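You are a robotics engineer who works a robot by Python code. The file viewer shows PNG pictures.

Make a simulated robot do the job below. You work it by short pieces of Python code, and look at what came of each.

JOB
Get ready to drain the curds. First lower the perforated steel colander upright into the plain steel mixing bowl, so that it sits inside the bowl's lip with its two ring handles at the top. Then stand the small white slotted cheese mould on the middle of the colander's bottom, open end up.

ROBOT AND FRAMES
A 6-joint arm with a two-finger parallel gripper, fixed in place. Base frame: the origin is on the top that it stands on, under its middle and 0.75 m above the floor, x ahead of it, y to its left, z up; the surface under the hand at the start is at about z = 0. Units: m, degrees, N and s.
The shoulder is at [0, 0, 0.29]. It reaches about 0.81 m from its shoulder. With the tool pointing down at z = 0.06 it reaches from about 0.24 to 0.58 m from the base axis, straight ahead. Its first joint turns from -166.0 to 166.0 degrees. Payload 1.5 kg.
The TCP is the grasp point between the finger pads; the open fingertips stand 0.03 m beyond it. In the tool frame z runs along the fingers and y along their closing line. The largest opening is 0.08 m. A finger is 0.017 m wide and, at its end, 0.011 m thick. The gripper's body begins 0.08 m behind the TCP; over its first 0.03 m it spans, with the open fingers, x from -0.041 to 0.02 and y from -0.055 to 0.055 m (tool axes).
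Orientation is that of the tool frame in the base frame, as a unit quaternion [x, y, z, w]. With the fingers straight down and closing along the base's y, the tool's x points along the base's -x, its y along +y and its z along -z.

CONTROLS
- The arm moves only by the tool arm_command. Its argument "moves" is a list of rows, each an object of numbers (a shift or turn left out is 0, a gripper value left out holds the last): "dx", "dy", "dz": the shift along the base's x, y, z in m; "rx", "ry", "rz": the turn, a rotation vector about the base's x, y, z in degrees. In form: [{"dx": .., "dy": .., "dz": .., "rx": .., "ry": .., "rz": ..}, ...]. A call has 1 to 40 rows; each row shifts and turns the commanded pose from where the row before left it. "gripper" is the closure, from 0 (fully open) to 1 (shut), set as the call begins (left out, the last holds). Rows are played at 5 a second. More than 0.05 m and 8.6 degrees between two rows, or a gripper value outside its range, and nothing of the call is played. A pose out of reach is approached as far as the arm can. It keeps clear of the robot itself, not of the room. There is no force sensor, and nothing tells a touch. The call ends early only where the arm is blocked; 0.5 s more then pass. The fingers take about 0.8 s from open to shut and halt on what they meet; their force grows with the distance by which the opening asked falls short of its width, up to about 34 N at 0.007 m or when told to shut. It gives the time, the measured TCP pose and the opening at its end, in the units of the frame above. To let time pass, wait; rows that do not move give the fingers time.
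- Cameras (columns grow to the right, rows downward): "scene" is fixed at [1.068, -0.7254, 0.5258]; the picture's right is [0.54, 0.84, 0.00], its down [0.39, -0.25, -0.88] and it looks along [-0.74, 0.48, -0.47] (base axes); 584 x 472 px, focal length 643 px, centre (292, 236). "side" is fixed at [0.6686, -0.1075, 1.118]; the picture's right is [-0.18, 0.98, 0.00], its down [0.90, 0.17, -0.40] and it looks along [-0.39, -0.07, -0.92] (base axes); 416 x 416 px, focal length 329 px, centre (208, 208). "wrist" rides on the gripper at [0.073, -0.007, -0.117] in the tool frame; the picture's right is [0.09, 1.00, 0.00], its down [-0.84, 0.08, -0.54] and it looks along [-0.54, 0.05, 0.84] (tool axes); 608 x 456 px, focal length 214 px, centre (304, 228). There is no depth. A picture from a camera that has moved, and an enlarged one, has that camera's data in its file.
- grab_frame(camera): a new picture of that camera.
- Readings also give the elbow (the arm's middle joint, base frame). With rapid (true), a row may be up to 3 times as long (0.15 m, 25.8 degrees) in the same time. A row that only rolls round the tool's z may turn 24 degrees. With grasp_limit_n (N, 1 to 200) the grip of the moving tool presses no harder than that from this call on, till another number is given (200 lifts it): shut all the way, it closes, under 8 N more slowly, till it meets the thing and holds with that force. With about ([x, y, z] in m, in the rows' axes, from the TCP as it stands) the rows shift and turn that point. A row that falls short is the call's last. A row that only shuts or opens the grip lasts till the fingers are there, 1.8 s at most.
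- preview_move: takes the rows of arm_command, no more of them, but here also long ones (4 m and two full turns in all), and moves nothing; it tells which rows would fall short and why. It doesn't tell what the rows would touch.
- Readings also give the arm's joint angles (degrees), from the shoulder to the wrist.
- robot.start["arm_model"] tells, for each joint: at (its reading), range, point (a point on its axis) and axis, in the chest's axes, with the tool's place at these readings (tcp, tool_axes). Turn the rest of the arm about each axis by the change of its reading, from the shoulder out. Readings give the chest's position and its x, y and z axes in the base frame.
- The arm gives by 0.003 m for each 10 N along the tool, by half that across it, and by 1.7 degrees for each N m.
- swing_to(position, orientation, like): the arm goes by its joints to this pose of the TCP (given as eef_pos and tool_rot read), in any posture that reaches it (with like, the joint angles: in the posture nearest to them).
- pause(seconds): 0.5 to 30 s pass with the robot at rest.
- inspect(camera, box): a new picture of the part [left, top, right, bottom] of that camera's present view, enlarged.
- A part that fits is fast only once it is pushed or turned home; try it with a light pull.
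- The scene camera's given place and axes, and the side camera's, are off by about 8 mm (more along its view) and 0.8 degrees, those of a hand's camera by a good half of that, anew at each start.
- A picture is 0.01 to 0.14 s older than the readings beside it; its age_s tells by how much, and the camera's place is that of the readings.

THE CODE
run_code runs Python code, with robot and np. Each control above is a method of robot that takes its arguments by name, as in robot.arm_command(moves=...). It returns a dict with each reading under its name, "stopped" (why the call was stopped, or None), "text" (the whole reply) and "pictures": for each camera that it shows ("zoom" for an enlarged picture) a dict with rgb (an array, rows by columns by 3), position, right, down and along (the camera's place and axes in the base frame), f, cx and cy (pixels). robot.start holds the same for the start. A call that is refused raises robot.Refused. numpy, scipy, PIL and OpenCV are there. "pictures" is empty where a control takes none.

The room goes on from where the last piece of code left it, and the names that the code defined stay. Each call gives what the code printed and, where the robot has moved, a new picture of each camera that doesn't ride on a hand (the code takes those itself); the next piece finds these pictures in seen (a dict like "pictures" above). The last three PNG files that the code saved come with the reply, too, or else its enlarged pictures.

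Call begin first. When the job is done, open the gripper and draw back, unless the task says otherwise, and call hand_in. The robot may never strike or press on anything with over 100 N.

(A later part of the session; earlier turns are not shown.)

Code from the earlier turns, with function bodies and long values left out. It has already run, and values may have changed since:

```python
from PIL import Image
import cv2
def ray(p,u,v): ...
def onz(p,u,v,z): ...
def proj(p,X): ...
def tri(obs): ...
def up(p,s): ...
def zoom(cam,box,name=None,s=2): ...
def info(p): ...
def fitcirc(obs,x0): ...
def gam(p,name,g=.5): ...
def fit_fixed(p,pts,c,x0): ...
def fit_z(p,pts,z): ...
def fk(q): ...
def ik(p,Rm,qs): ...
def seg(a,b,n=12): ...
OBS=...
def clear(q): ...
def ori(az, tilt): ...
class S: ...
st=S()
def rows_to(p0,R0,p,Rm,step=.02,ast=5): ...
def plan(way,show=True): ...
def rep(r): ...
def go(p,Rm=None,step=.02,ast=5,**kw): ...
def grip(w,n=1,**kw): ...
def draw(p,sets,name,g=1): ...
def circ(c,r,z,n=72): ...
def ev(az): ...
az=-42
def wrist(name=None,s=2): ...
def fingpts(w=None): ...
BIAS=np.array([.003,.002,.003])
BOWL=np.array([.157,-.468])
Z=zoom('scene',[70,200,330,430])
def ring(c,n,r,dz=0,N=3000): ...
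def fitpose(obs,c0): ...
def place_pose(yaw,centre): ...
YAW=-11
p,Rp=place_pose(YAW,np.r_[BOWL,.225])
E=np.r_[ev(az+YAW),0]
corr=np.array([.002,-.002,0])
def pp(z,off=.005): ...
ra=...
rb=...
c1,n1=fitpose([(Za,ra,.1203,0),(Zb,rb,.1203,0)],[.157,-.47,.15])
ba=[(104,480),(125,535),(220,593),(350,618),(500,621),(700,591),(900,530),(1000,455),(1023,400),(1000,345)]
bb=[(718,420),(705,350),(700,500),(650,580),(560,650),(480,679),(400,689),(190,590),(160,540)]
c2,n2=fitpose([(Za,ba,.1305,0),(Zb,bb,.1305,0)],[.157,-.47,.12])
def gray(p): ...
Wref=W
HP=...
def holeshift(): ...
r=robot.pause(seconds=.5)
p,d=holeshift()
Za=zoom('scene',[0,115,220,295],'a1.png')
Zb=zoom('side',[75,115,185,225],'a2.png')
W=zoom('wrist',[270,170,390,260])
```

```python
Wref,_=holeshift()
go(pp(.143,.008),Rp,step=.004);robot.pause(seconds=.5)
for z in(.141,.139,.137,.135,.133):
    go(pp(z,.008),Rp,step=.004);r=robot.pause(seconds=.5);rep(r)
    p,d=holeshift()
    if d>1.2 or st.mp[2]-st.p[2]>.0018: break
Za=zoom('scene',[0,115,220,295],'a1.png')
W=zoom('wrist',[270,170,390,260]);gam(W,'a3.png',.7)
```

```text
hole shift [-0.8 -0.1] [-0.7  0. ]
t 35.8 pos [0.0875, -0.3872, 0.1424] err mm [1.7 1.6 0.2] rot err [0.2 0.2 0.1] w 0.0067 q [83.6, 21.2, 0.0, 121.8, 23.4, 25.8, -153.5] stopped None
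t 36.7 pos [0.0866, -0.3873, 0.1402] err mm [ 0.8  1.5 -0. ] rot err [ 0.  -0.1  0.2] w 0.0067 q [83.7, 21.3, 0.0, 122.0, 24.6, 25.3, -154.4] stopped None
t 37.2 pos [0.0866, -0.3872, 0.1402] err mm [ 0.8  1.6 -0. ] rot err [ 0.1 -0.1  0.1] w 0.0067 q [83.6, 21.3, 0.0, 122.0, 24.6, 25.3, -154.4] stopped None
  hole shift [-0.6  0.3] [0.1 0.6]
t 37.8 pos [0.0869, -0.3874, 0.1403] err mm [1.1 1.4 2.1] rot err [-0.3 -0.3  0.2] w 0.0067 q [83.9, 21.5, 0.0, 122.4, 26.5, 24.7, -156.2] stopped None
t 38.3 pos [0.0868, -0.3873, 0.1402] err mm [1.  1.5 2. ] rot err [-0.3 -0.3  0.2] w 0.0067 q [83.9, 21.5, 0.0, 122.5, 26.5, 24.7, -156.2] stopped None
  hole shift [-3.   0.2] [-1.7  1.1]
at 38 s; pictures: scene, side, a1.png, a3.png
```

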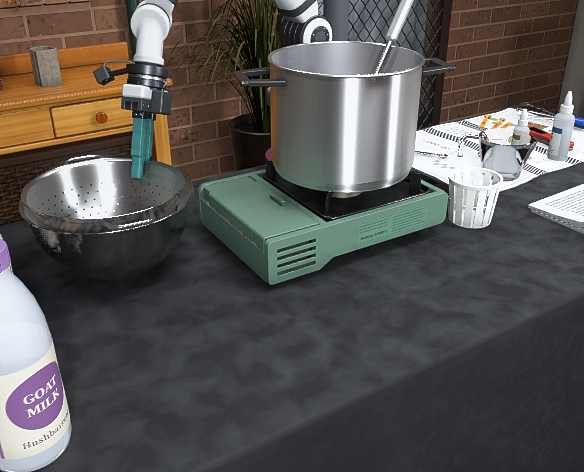

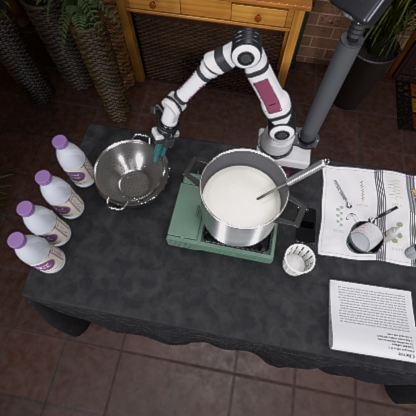

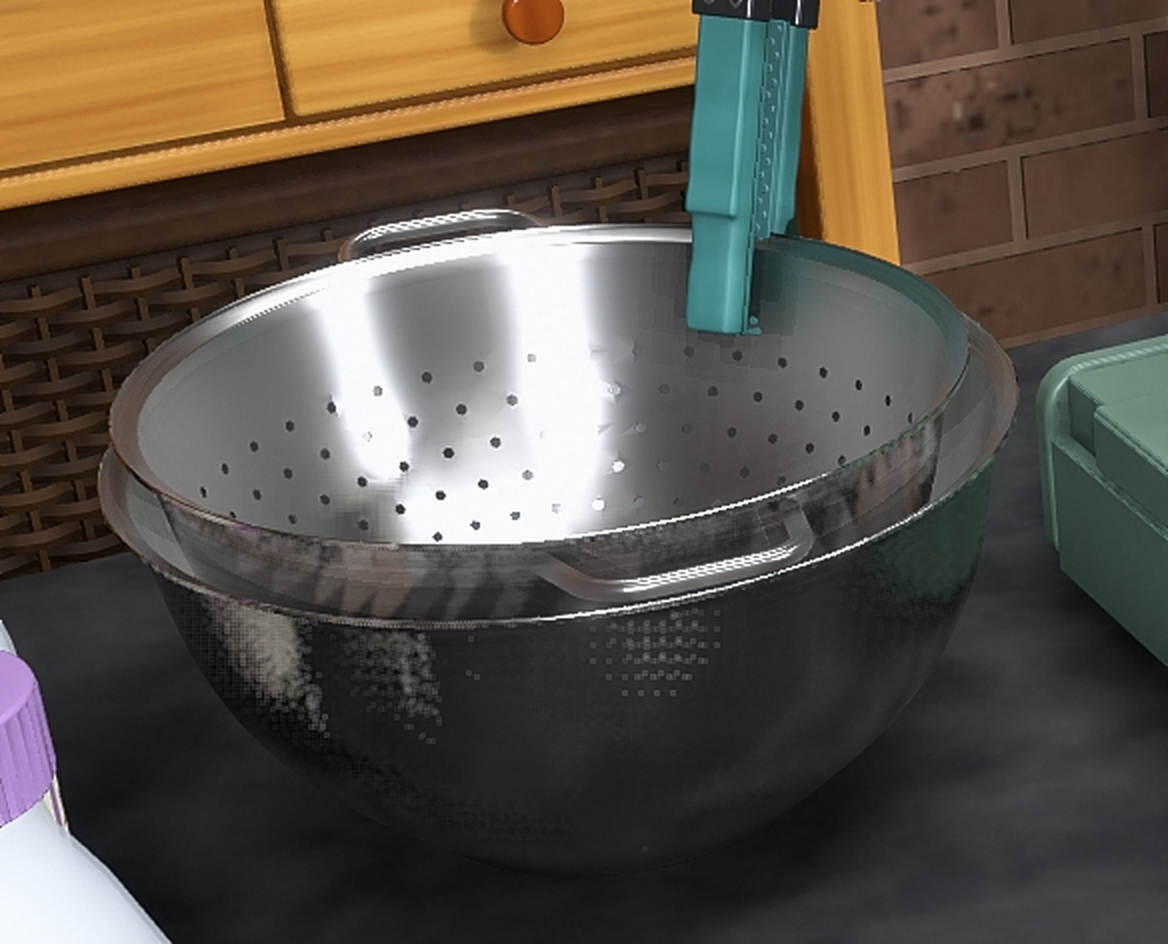

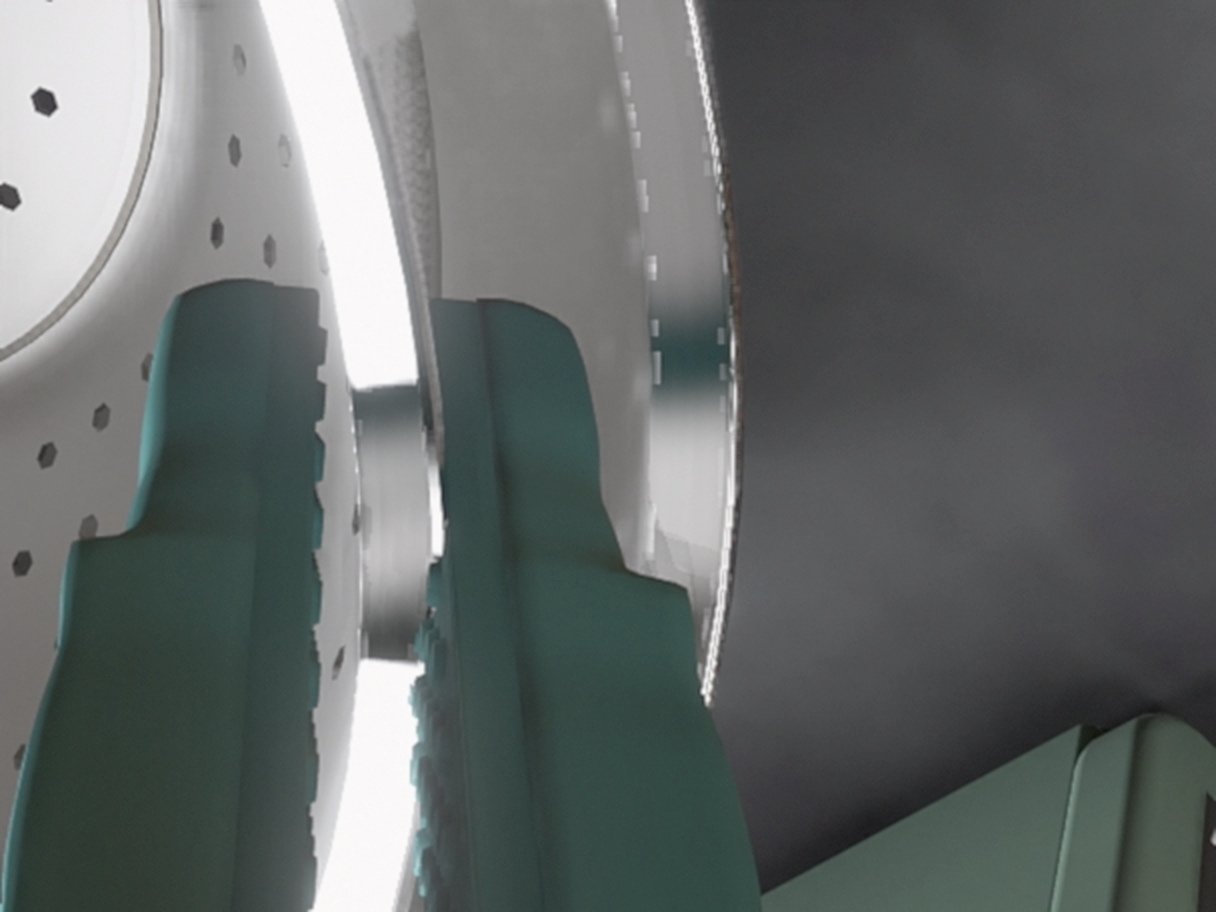

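```python
go(pp(.1405,.008),Rp,step=.004)
r=go(pp(.1405,.0095),Rp,step=.001,gripper=1-.012/.08)
r=robot.pause(seconds=1);rep(r)
Za=zoom('scene',[0,115,220,295],'a1.png')
Zb=zoom('side',[75,115,185,225],'a2.png')
W=zoom('wrist',[200,80,440,260]);gam(W,'a3.png',.7)
```

```text
t 38.8 pos [0.0864, -0.388, 0.1398] err mm [0.6 0.8 0.1] rot err [ 0.4 -0.1  0.1] w 0.0067 q [83.8, 21.6, 0.0, 121.9, 24.3, 25.7, -154.5] stopped None
t 39.8 pos [0.0858, -0.3888, 0.1398] err mm [-0.9  1.2  0.1] rot err [ 0.4  0.  -0.3] w 0.012 q [83.6, 21.7, 0.0, 121.4, 23.3, 25.8, -152.9] stopped None
t 40.8 pos [0.086, -0.3888, 0.1398] err mm [-0.7  1.2  0.1] rot err [ 0.5 -0.  -0.3] w 0.012 q [83.5, 21.7, 0.0, 121.4, 23.2, 25.8, -152.9] stopped None
at 41 s; pictures: scene, side, a1.png, a2.png, a3.png
```

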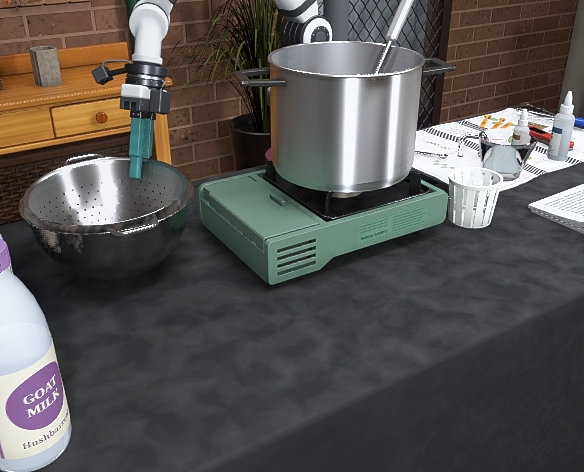

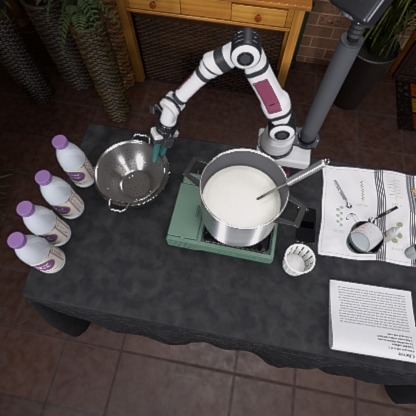

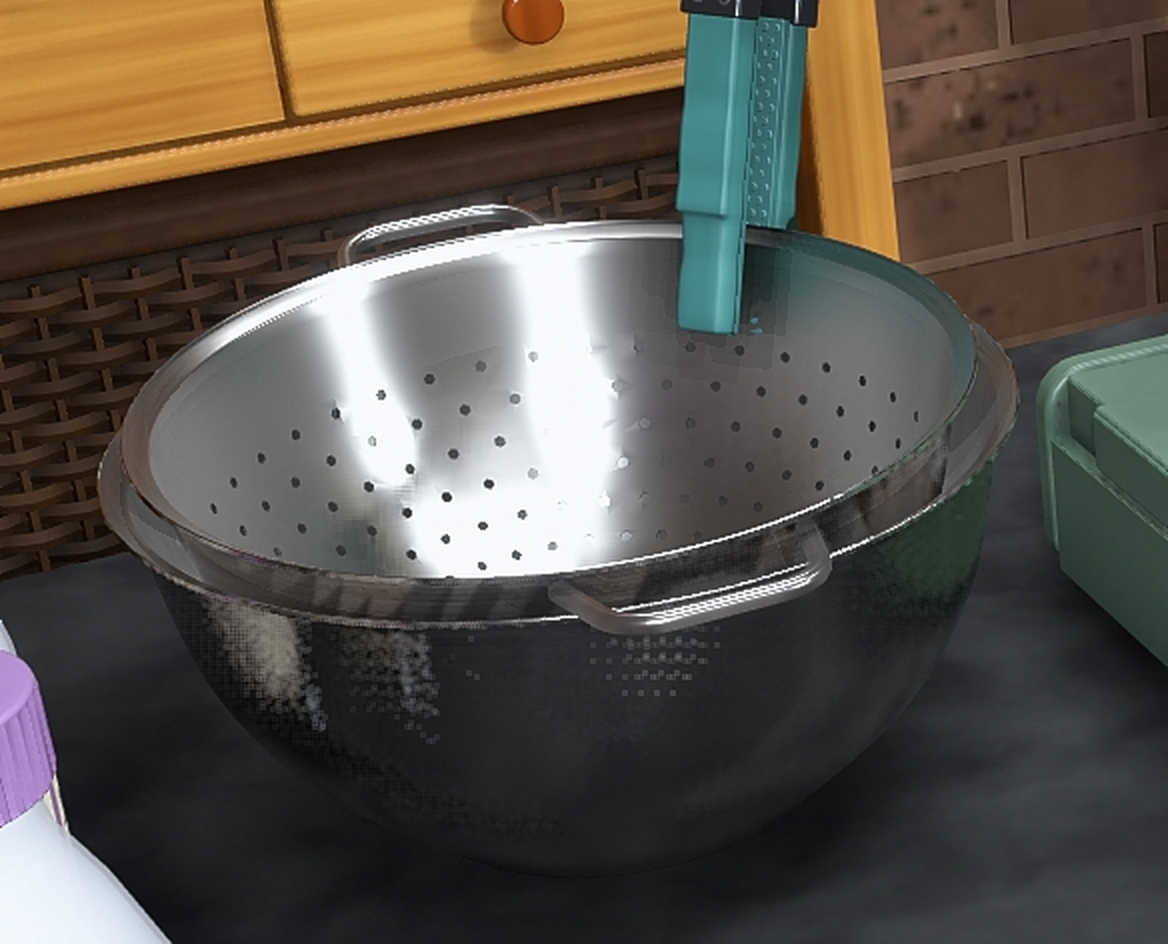

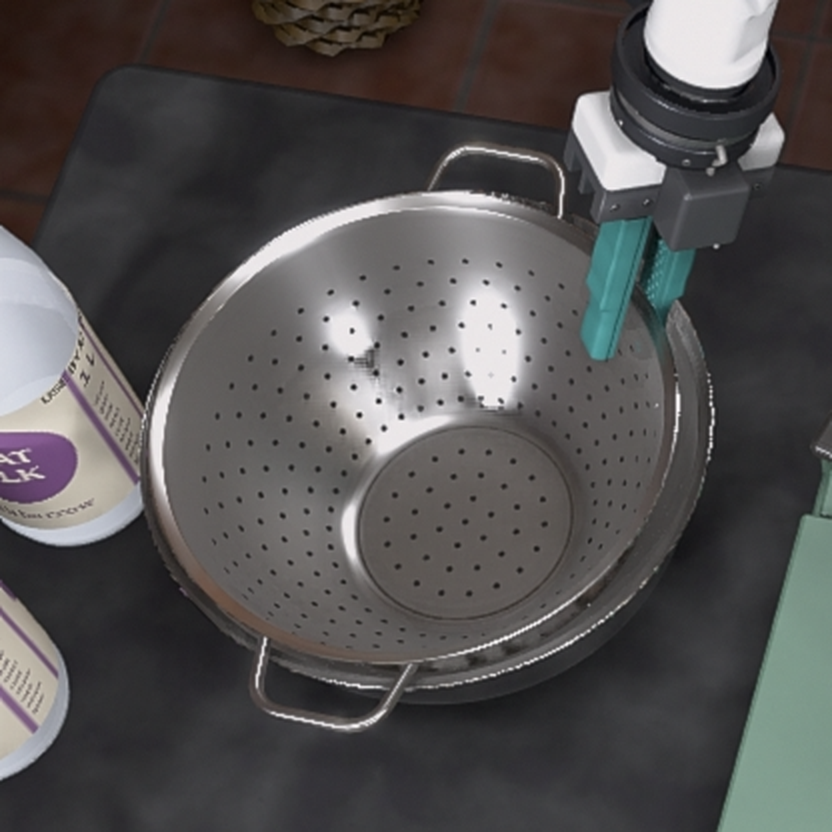

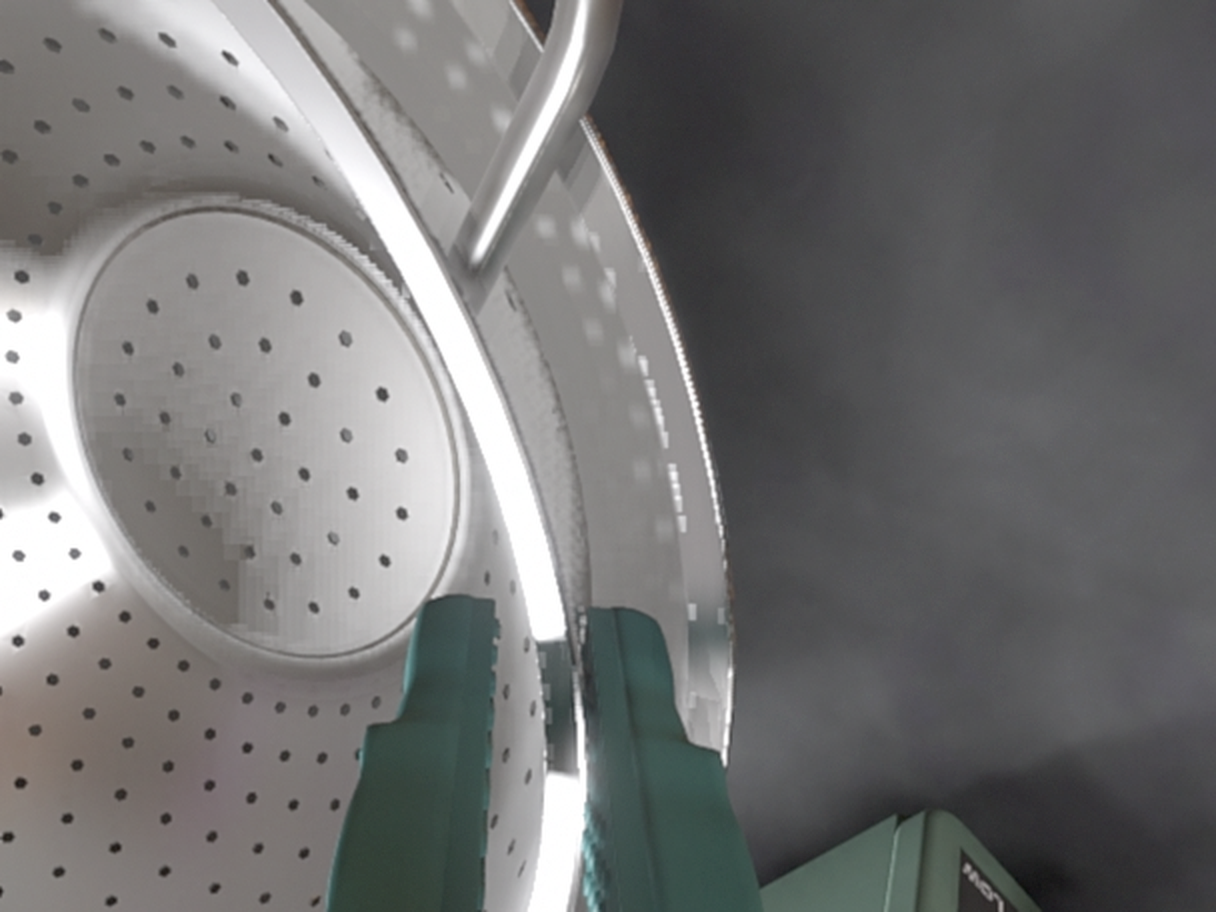

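```python
p0=st.p.copy()
go(p0-.012*Rp[:,2]-.001*E,Rp,step=.002)
Za=zoom('scene',[0,115,220,295],'a1.png')
go(p0-.024*Rp[:,2]-.003*E,Rp,step=.002)
go(p0-.045*Rp[:,2]-.005*E,Rp,step=.004)
r=robot.pause(seconds=1);rep(r)
Za=zoom('scene',[0,115,220,295],'a2.png')
Zb=zoom('side',[75,115,185,225],'a3.png')
```

```text
t 43.2 pos [0.0838, -0.3854, 0.1523] err mm [0.4 0.5 1.3] rot err [ 0.1 -0.  -0.2] w 0.0113 q [84.2, 19.4, 0.0, 122.1, 21.7, 27.4, -152.6] stopped None
t 45.1 pos [0.0785, -0.3779, 0.1628] err mm [-1.   3.1  0.6] rot err [ 0.3  0.  -0.3] w 0.0115 q [84.8, 16.9, 0.0, 123.1, 19.8, 29.3, -152.1] stopped None
t 46.5 pos [0.0727, -0.3719, 0.1813] err mm [-1.   1.8 -0.5] rot err [ 0.3  0.  -0.2] w 0.0115 q [85.7, 13.2, 0.0, 123.5, 16.3, 33.1, -150.9] stopped None
t 47.5 pos [0.0727, -0.3721, 0.1811] err mm [-1.   1.6 -0.7] rot err [ 0.4  0.  -0.3] w 0.0115 q [85.7, 13.2, 0.0, 123.4, 16.3, 33.1, -151.0] stopped None
at 48 s; pictures: scene, side, a1.png, a2.png, a3.png
```

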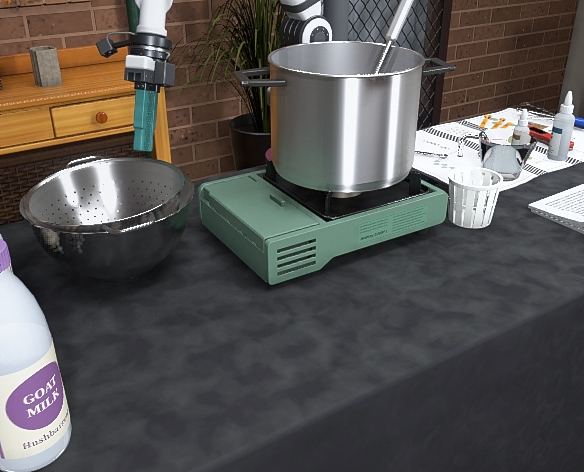

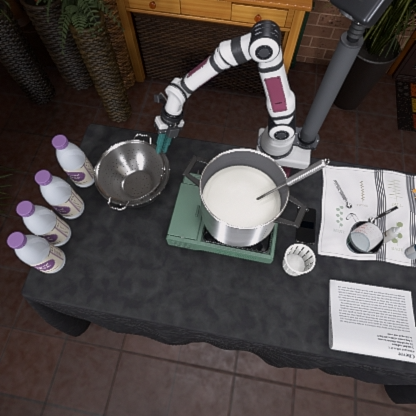

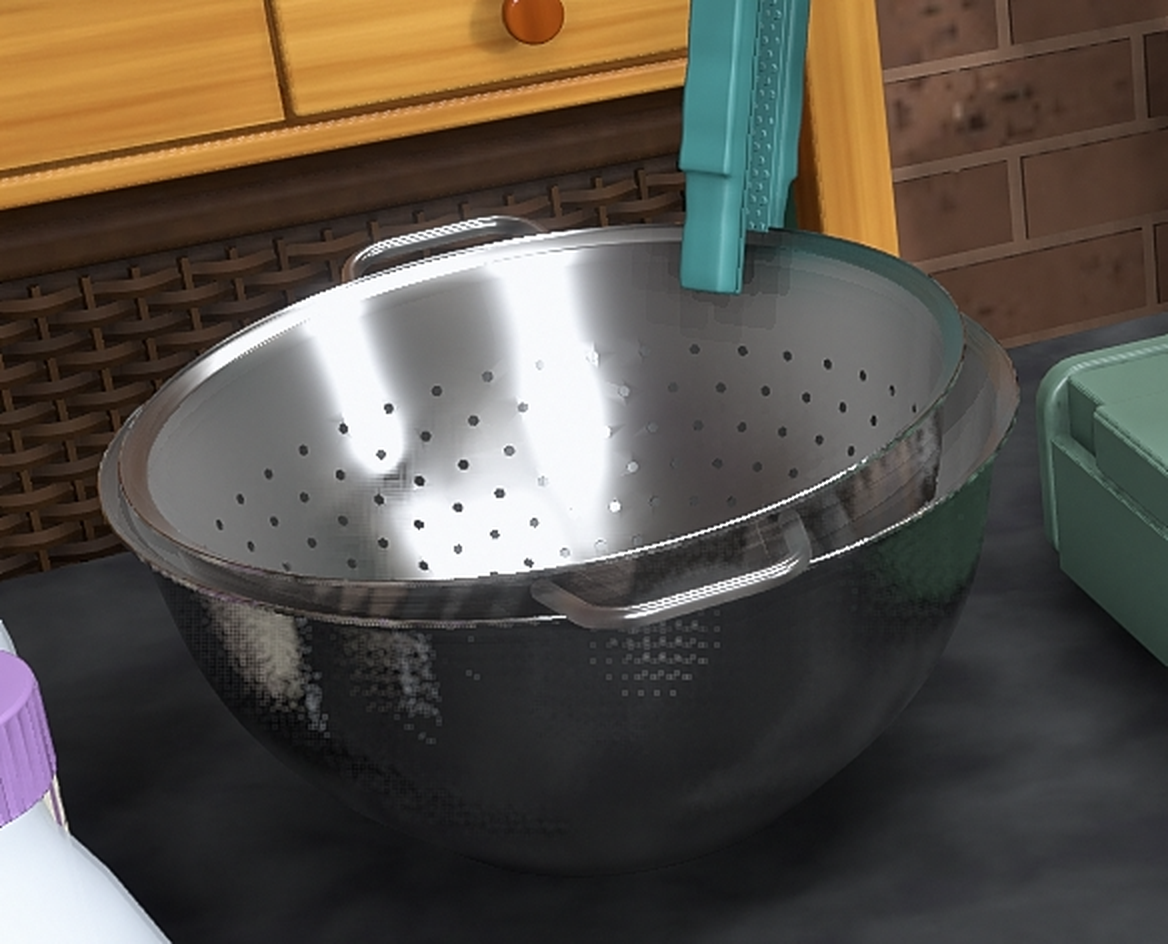

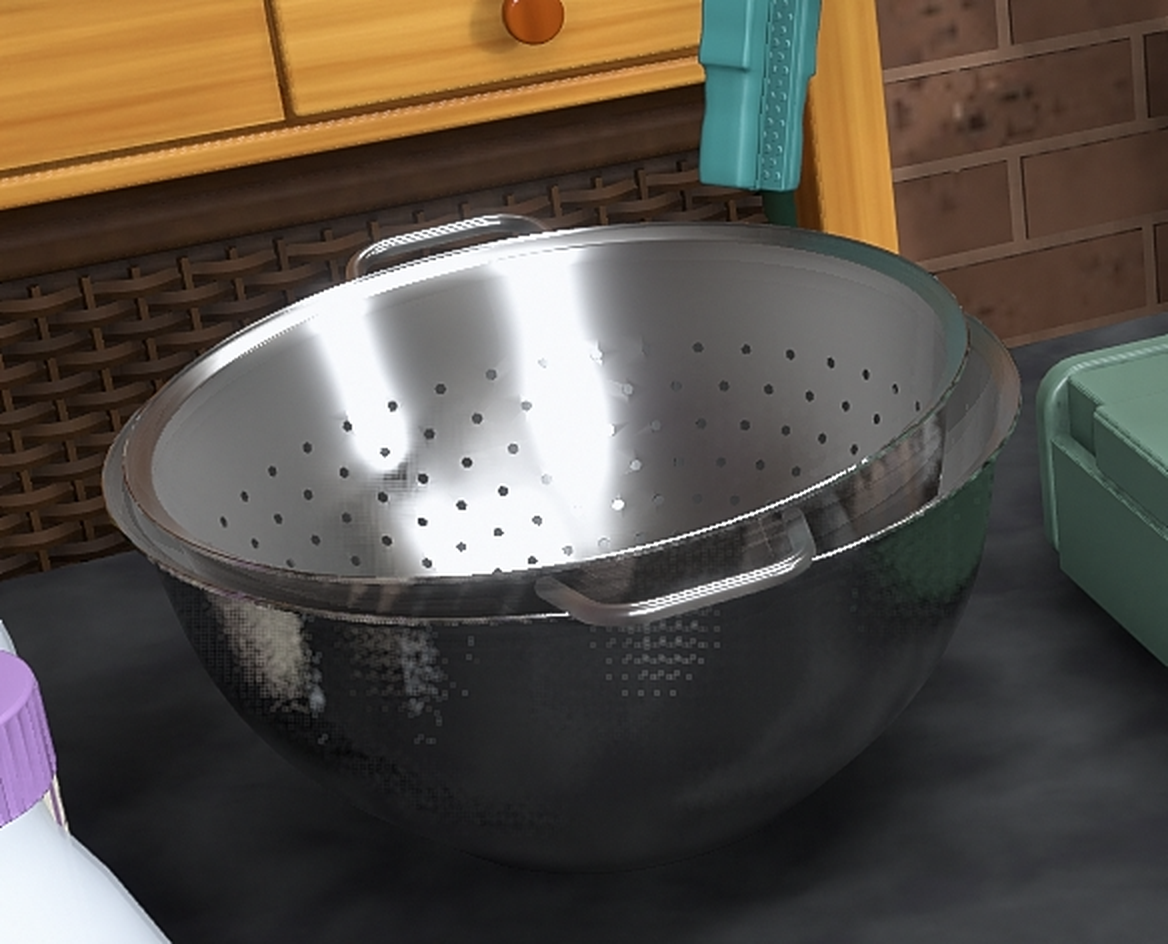

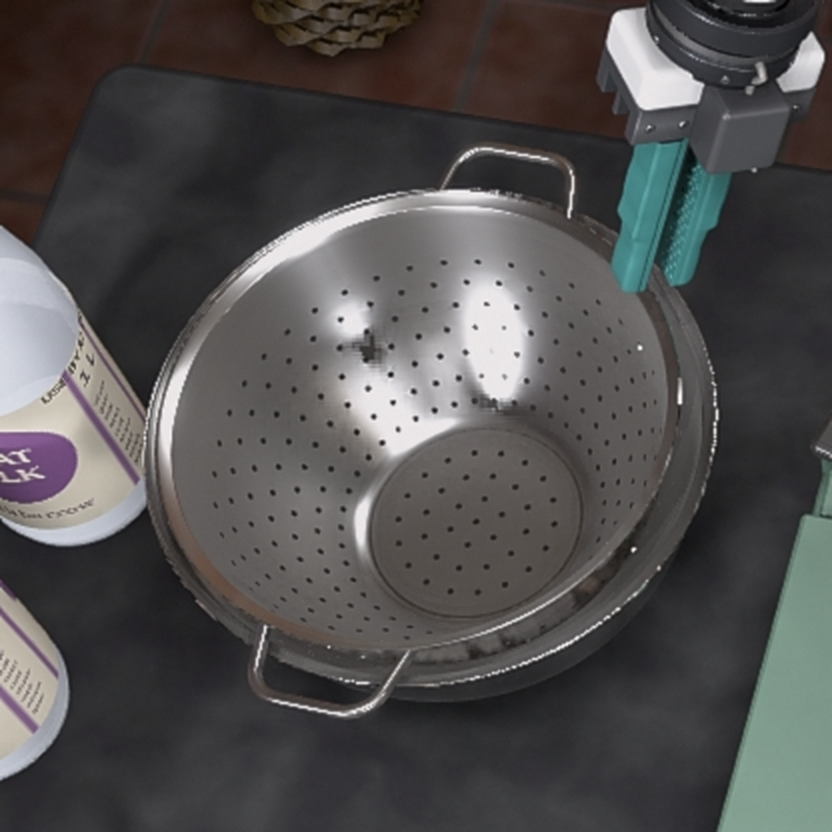

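```python
def snap(p,c,n,r,N=90,w=7,dz=0):
    g=cv2.GaussianBlur(gray(p).astype(np.float32),(0,0),1.2)
    U=proj(p,ring(c,n,r,dz,N=N));T=np.roll(U,-1,0)-np.roll(U,1,0);T/=np.linalg.norm(T,axis=1)[:,None]
    return U
ra=[(680,223),(500,238),(330,290),(200,358),(135,425),(122,470),(150,525),(250,567),(400,580),(600,561),(800,497),(920,420),(968,335),(940,280),(850,238)]
rb=[(450,189),(330,213),(240,269),(180,350),(156,450),(175,535),(230,603),(320,645),(400,651),(480,634),(580,580),(650,500),(686,400),(670,310),(580,222)]
c1,n1=fitpose([(Za,ra,.1203,0),(Zb,rb,.1203,0)],[.157,-.47,.13])
ha=[(485,524),(505,502)]
print('bottom centre',onz(Zb,475,521,.03))
draw(Za,[(ring(c1,n1,.1203,N=72),(255,0,0)),(ring(c2,n2,.1305,N=72),(0,255,0))],'a1.png')
draw(Zb,[(ring(c1,n1,.1203,N=72),(255,0,0)),(ring(c1,n1,.0534,-.1045,N=36),(255,0,0)),(ring(c2,n2,.1305,N=72),(0,255,0))],'a2.png')
```

```text
c [ 0.1534 -0.4742  0.1318] lean deg x,y [ 0.  -3.4] res [ 1.1  0.2  1.9  2.5  2.9  2.2  0.  -0.1  0.1 -0.8 -0.6 -0.4 -1.3 -1.1
 -0.2 -1.9 -2.9 -3.4 -2.3 -1.5 -1.4 -1.5 -1.  -0.3  0.9  1.4  1.2 -1.8
 -2.6 -0.6]
bottom centre [ 0.15481242 -0.46867261  0.03      ]
at 48 s; pictures: a1.png, a2.png
```

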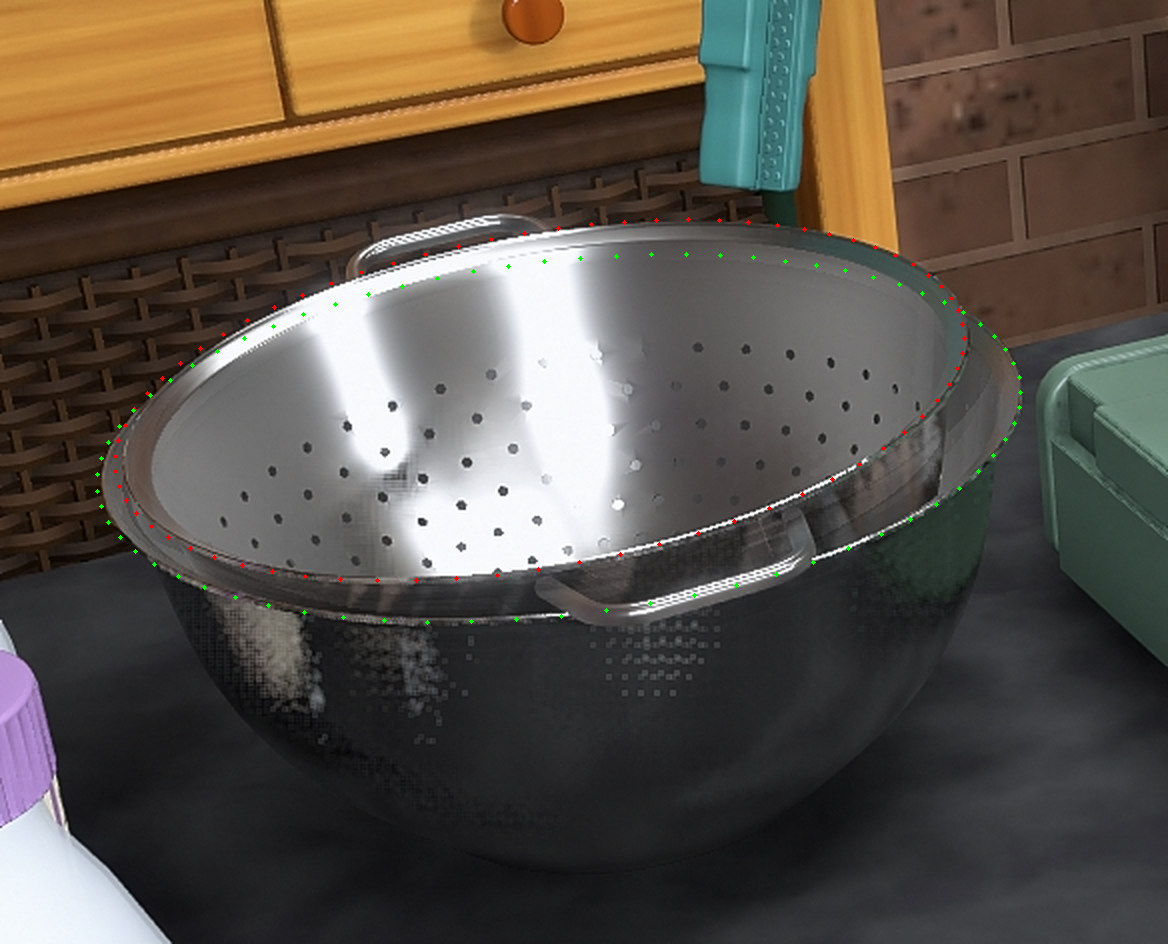

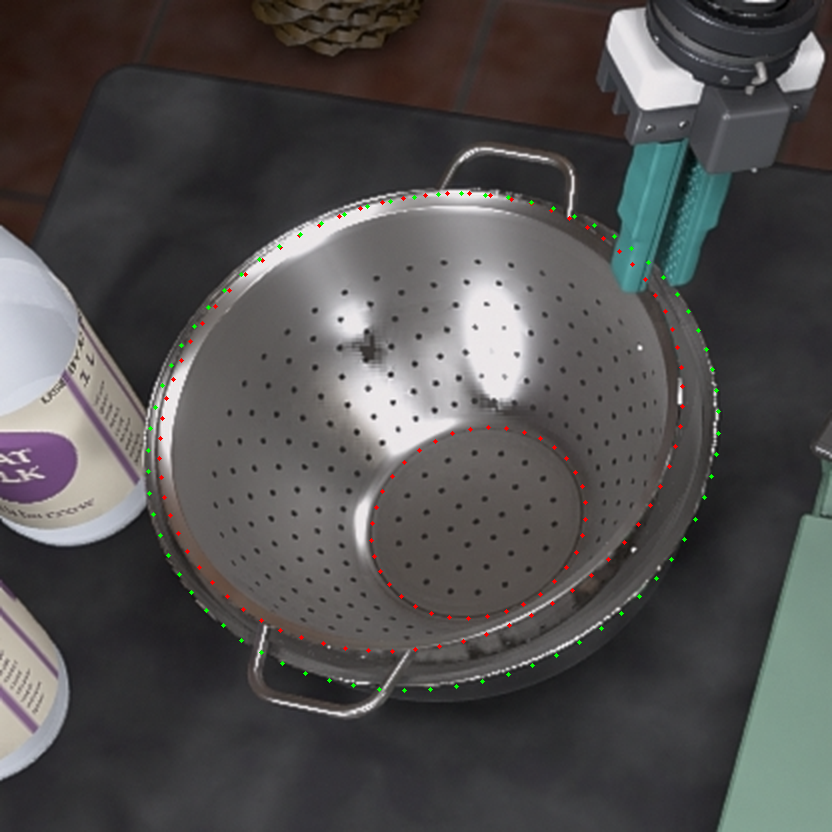

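```python
hl=[onz(Z if False else zoom('side',[150,70,350,270]),u,v,.279)+BIAS for u,v in[(185,362),(138,432),(205,478),(250,375)]]
print(np.round(hl,3))
OBS['hL']=np.array(seg(hl[0],hl[1])+seg(hl[1],hl[2])+seg(hl[0],hl[3]))
CC=c1+BIAS
tipxy=CC[:2]+.115*ev(97)
Rt=ori(-70,3)
def tcp_for_tip(z): return np.r_[tipxy,z]-.03*Rt[:,2]
plan([(st.p+[0,0,.02],st.R),(tcp_for_tip(.17),Rt),(tcp_for_tip(.133),Rt)])
```

```text
[[ 0.157 -0.242  0.282]
 [ 0.22  -0.263  0.282]
 [ 0.247 -0.209  0.282]
 [ 0.159 -0.194  0.282]]
[ 0.074 -0.374  0.202] [  86.   11.    0.  121.   12.   38. -149.] 0.0 [(0.07, 'upper', 'pot'), (0.099, 'wrist', 'hL')]
[ 0.142 -0.357  0.2  ] [  68.   19.    0.  106.  -16.   60. -104.] 0.0 [(0.035, 'body', 'hL'), (0.063, 'wrist', 'hL')]
[ 0.142 -0.357  0.163] [  68.   23.    0.  109.  -14.   52. -102.] 0.0 [(0.034, 'body', 'hL'), (0.061, 'wrist', 'hL')]
at 48 s; pictures: 114_zoom.png, 115_zoom.png, 116_zoom.png
```

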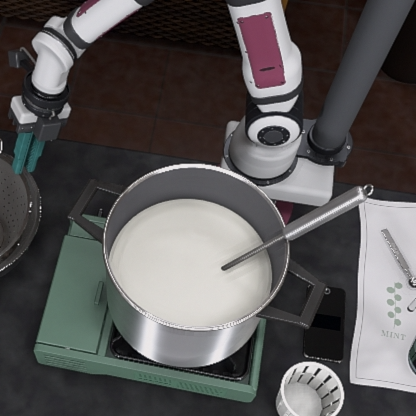

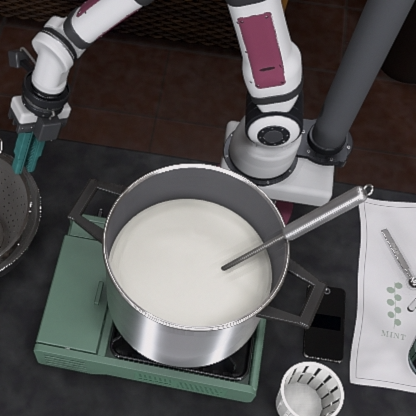

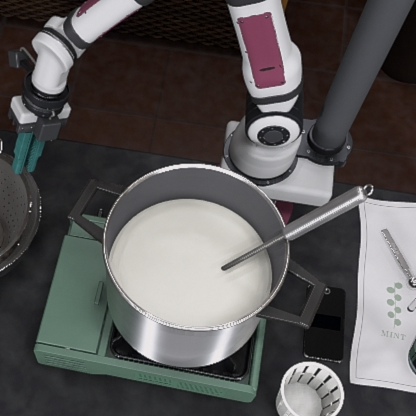

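```python
tipxy=CC[:2]+.114*ev(100);Rt=ori(-62,0)
plan([(st.p+[0,0,.015],st.R),(tcp_for_tip(.165),Rt),(tcp_for_tip(.133),Rt)])
go(st.p+[0,0,.015],gripper=1,step=.005)
go(tcp_for_tip(.165),Rt,step=.01,ast=3)
go(tcp_for_tip(.146),Rt,step=.005);r=robot.pause(seconds=.5);rep(r)
Za=zoom('scene',[0,115,220,295],'a1.png')
W=zoom('wrist',[200,80,440,260]);gam(W,'a3.png',.7)
```

```text
[ 0.074 -0.374  0.197] [  86.   11.    0.  122.   13.   37. -149.] 0.0 [(0.07, 'upper', 'pot'), (0.099, 'wrist', 'hL')]
[ 0.137 -0.36   0.195] [  69.   22.    0.  103.  -17.   64. -115.] 0.0 [(0.045, 'body', 'hL'), (0.063, 'upper', 'pot')]
[ 0.137 -0.36   0.163] [  69.   25.    0.  106.  -15.   58. -113.] 0.0 [(0.044, 'body', 'hL'), (0.063, 'upper', 'pot')]
t 48.5 pos [0.0731, -0.3717, 0.1962] err mm [-0.6  2.  -0.6] rot err [ 0.4 -0.1 -0.3] w 0.0 q [85.8, 11.4, 0.0, 122.1, 13.2, 36.6, -149.4] stopped None
t 50.4 pos [0.136, -0.3592, 0.1963] err mm [-0.6  0.7  1.3] rot err [-0.2  0.3 -0.2] w 0.0 q [69.0, 21.6, 0.0, 103.8, -17.7, 64.0, -113.9] stopped None
t 51.6 pos [0.1365, -0.3585, 0.1768] err mm [-0.1  1.4  0.8] rot err [ 0.3 -0.2 -0.2] w 0.0 q [69.4, 23.5, 0.0, 105.2, -15.8, 60.3, -113.6] stopped None
t 52.1 pos [0.1365, -0.3586, 0.177] err mm [-0.1  1.3  1. ] rot err [ 0.3 -0.3 -0.2] w 0.0 q [69.4, 23.5, 0.0, 105.2, -15.8, 60.2, -113.6] stopped None
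at 52 s; pictures: scene, side, a1.png, a3.png
```

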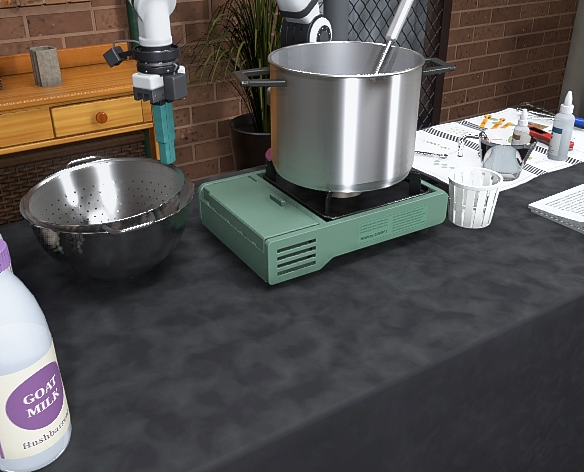

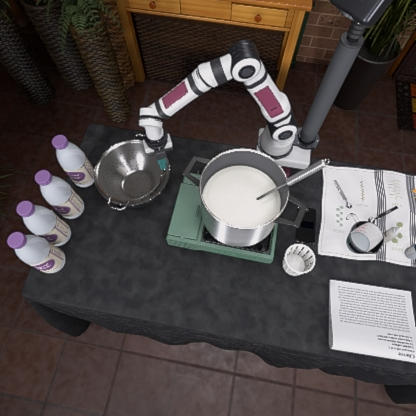

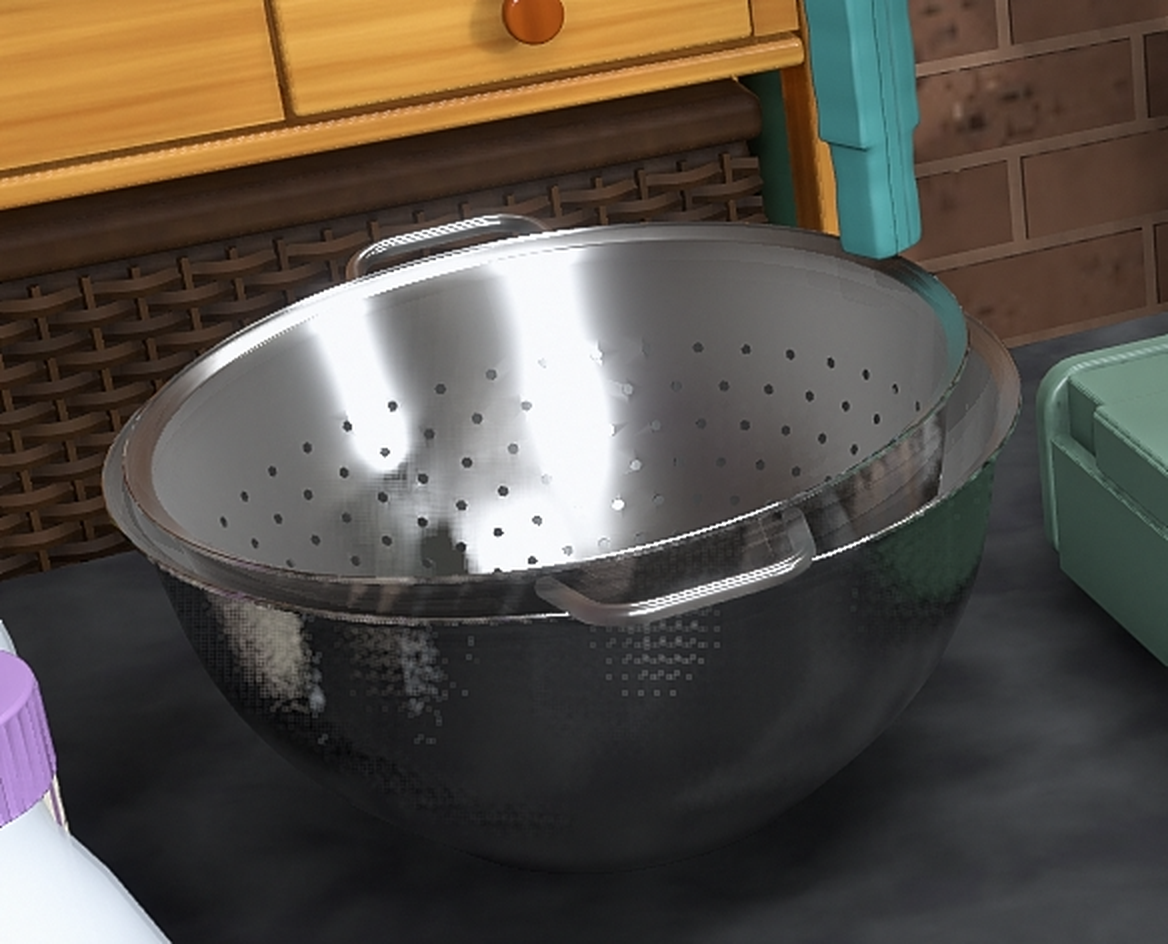

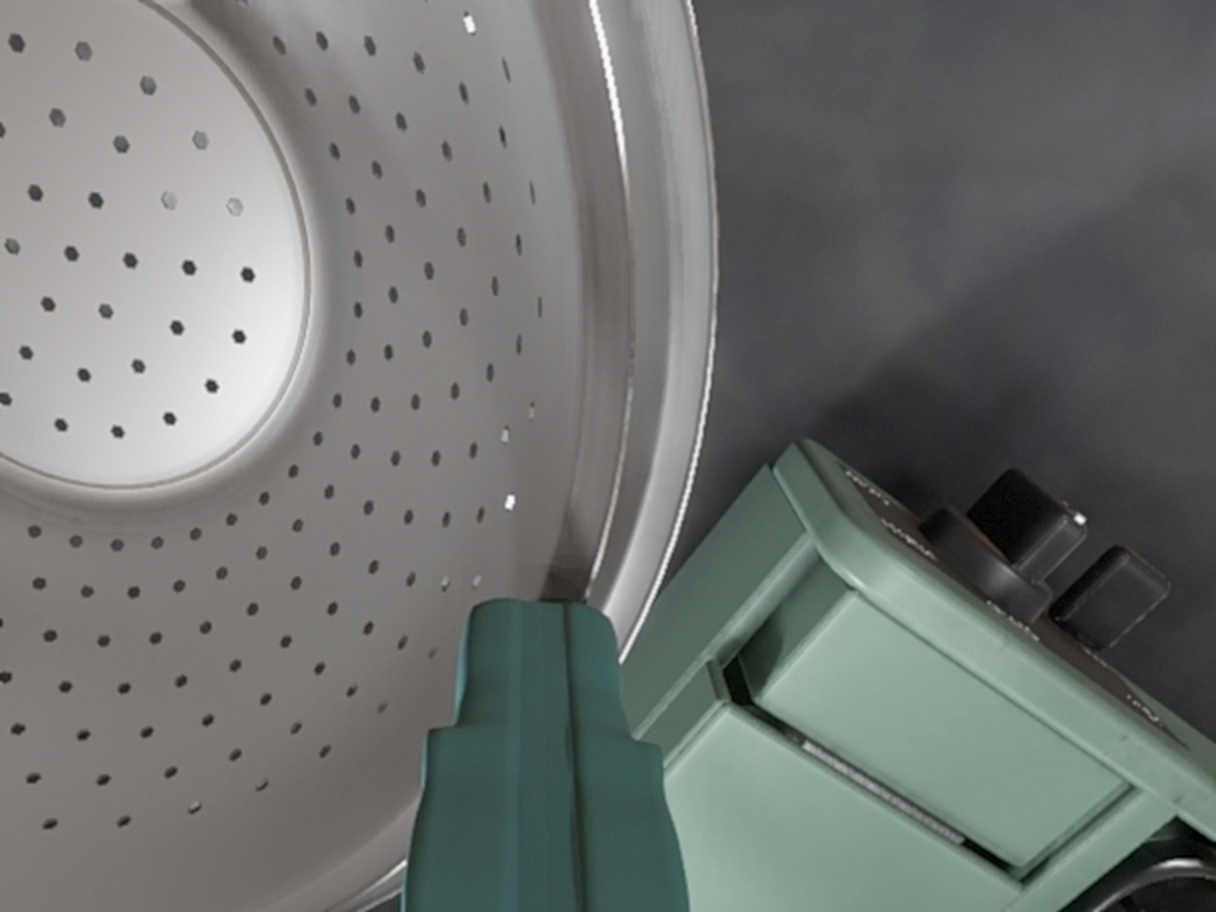

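```python
go(tcp_for_tip(.141),Rt,step=.002)
go(tcp_for_tip(.134)+[0,.003,0],Rt,step=.001);r=robot.pause(seconds=.5);rep(r)
Za=zoom('scene',[0,115,220,295],'a1.png')
go(tcp_for_tip(.16)+[0,.003,0],Rt,step=.003);r=robot.pause(seconds=.5);rep(r)
Za=zoom('scene',[0,115,220,295],'a2.png')
Zb=zoom('side',[75,115,185,225],'a3.png')
```

```text
t 52.9 pos [0.1368, -0.3597, 0.1719] err mm [0.2 0.2 0.9] rot err [ 0.3 -0.3 -0.2] w 0.0 q [69.4, 23.9, 0.0, 105.5, -15.5, 59.3, -113.4] stopped None
t 55.0 pos [0.1345, -0.3559, 0.1661] err mm [-2.1  1.   2.1] rot err [ 0.3 -0.2 -0.2] w 0.0 q [69.4, 24.2, 0.0, 106.8, -14.9, 57.5, -112.8] stopped None
t 55.5 pos [0.1346, -0.3559, 0.166] err mm [-2.  1.  2.] rot err [ 0.3 -0.2 -0.2] w 0.0 q [69.4, 24.3, 0.0, 106.7, -14.9, 57.5, -112.7] stopped None
t 57.5 pos [0.1358, -0.3544, 0.1898] err mm [-0.8  2.5 -0.2] rot err [ 0.3 -0.3 -0.2] w 0.0 q [69.2, 21.6, 0.0, 105.0, -16.6, 62.6, -114.1] stopped None
t 58.0 pos [0.1357, -0.3543, 0.1897] err mm [-0.9  2.6 -0.3] rot err [ 0.3 -0.3 -0.2] w 0.0 q [69.2, 21.6, 0.0, 105.0, -16.6, 62.6, -114.1] stopped None
at 58 s; pictures: scene, side, a1.png, a2.png, a3.png
```

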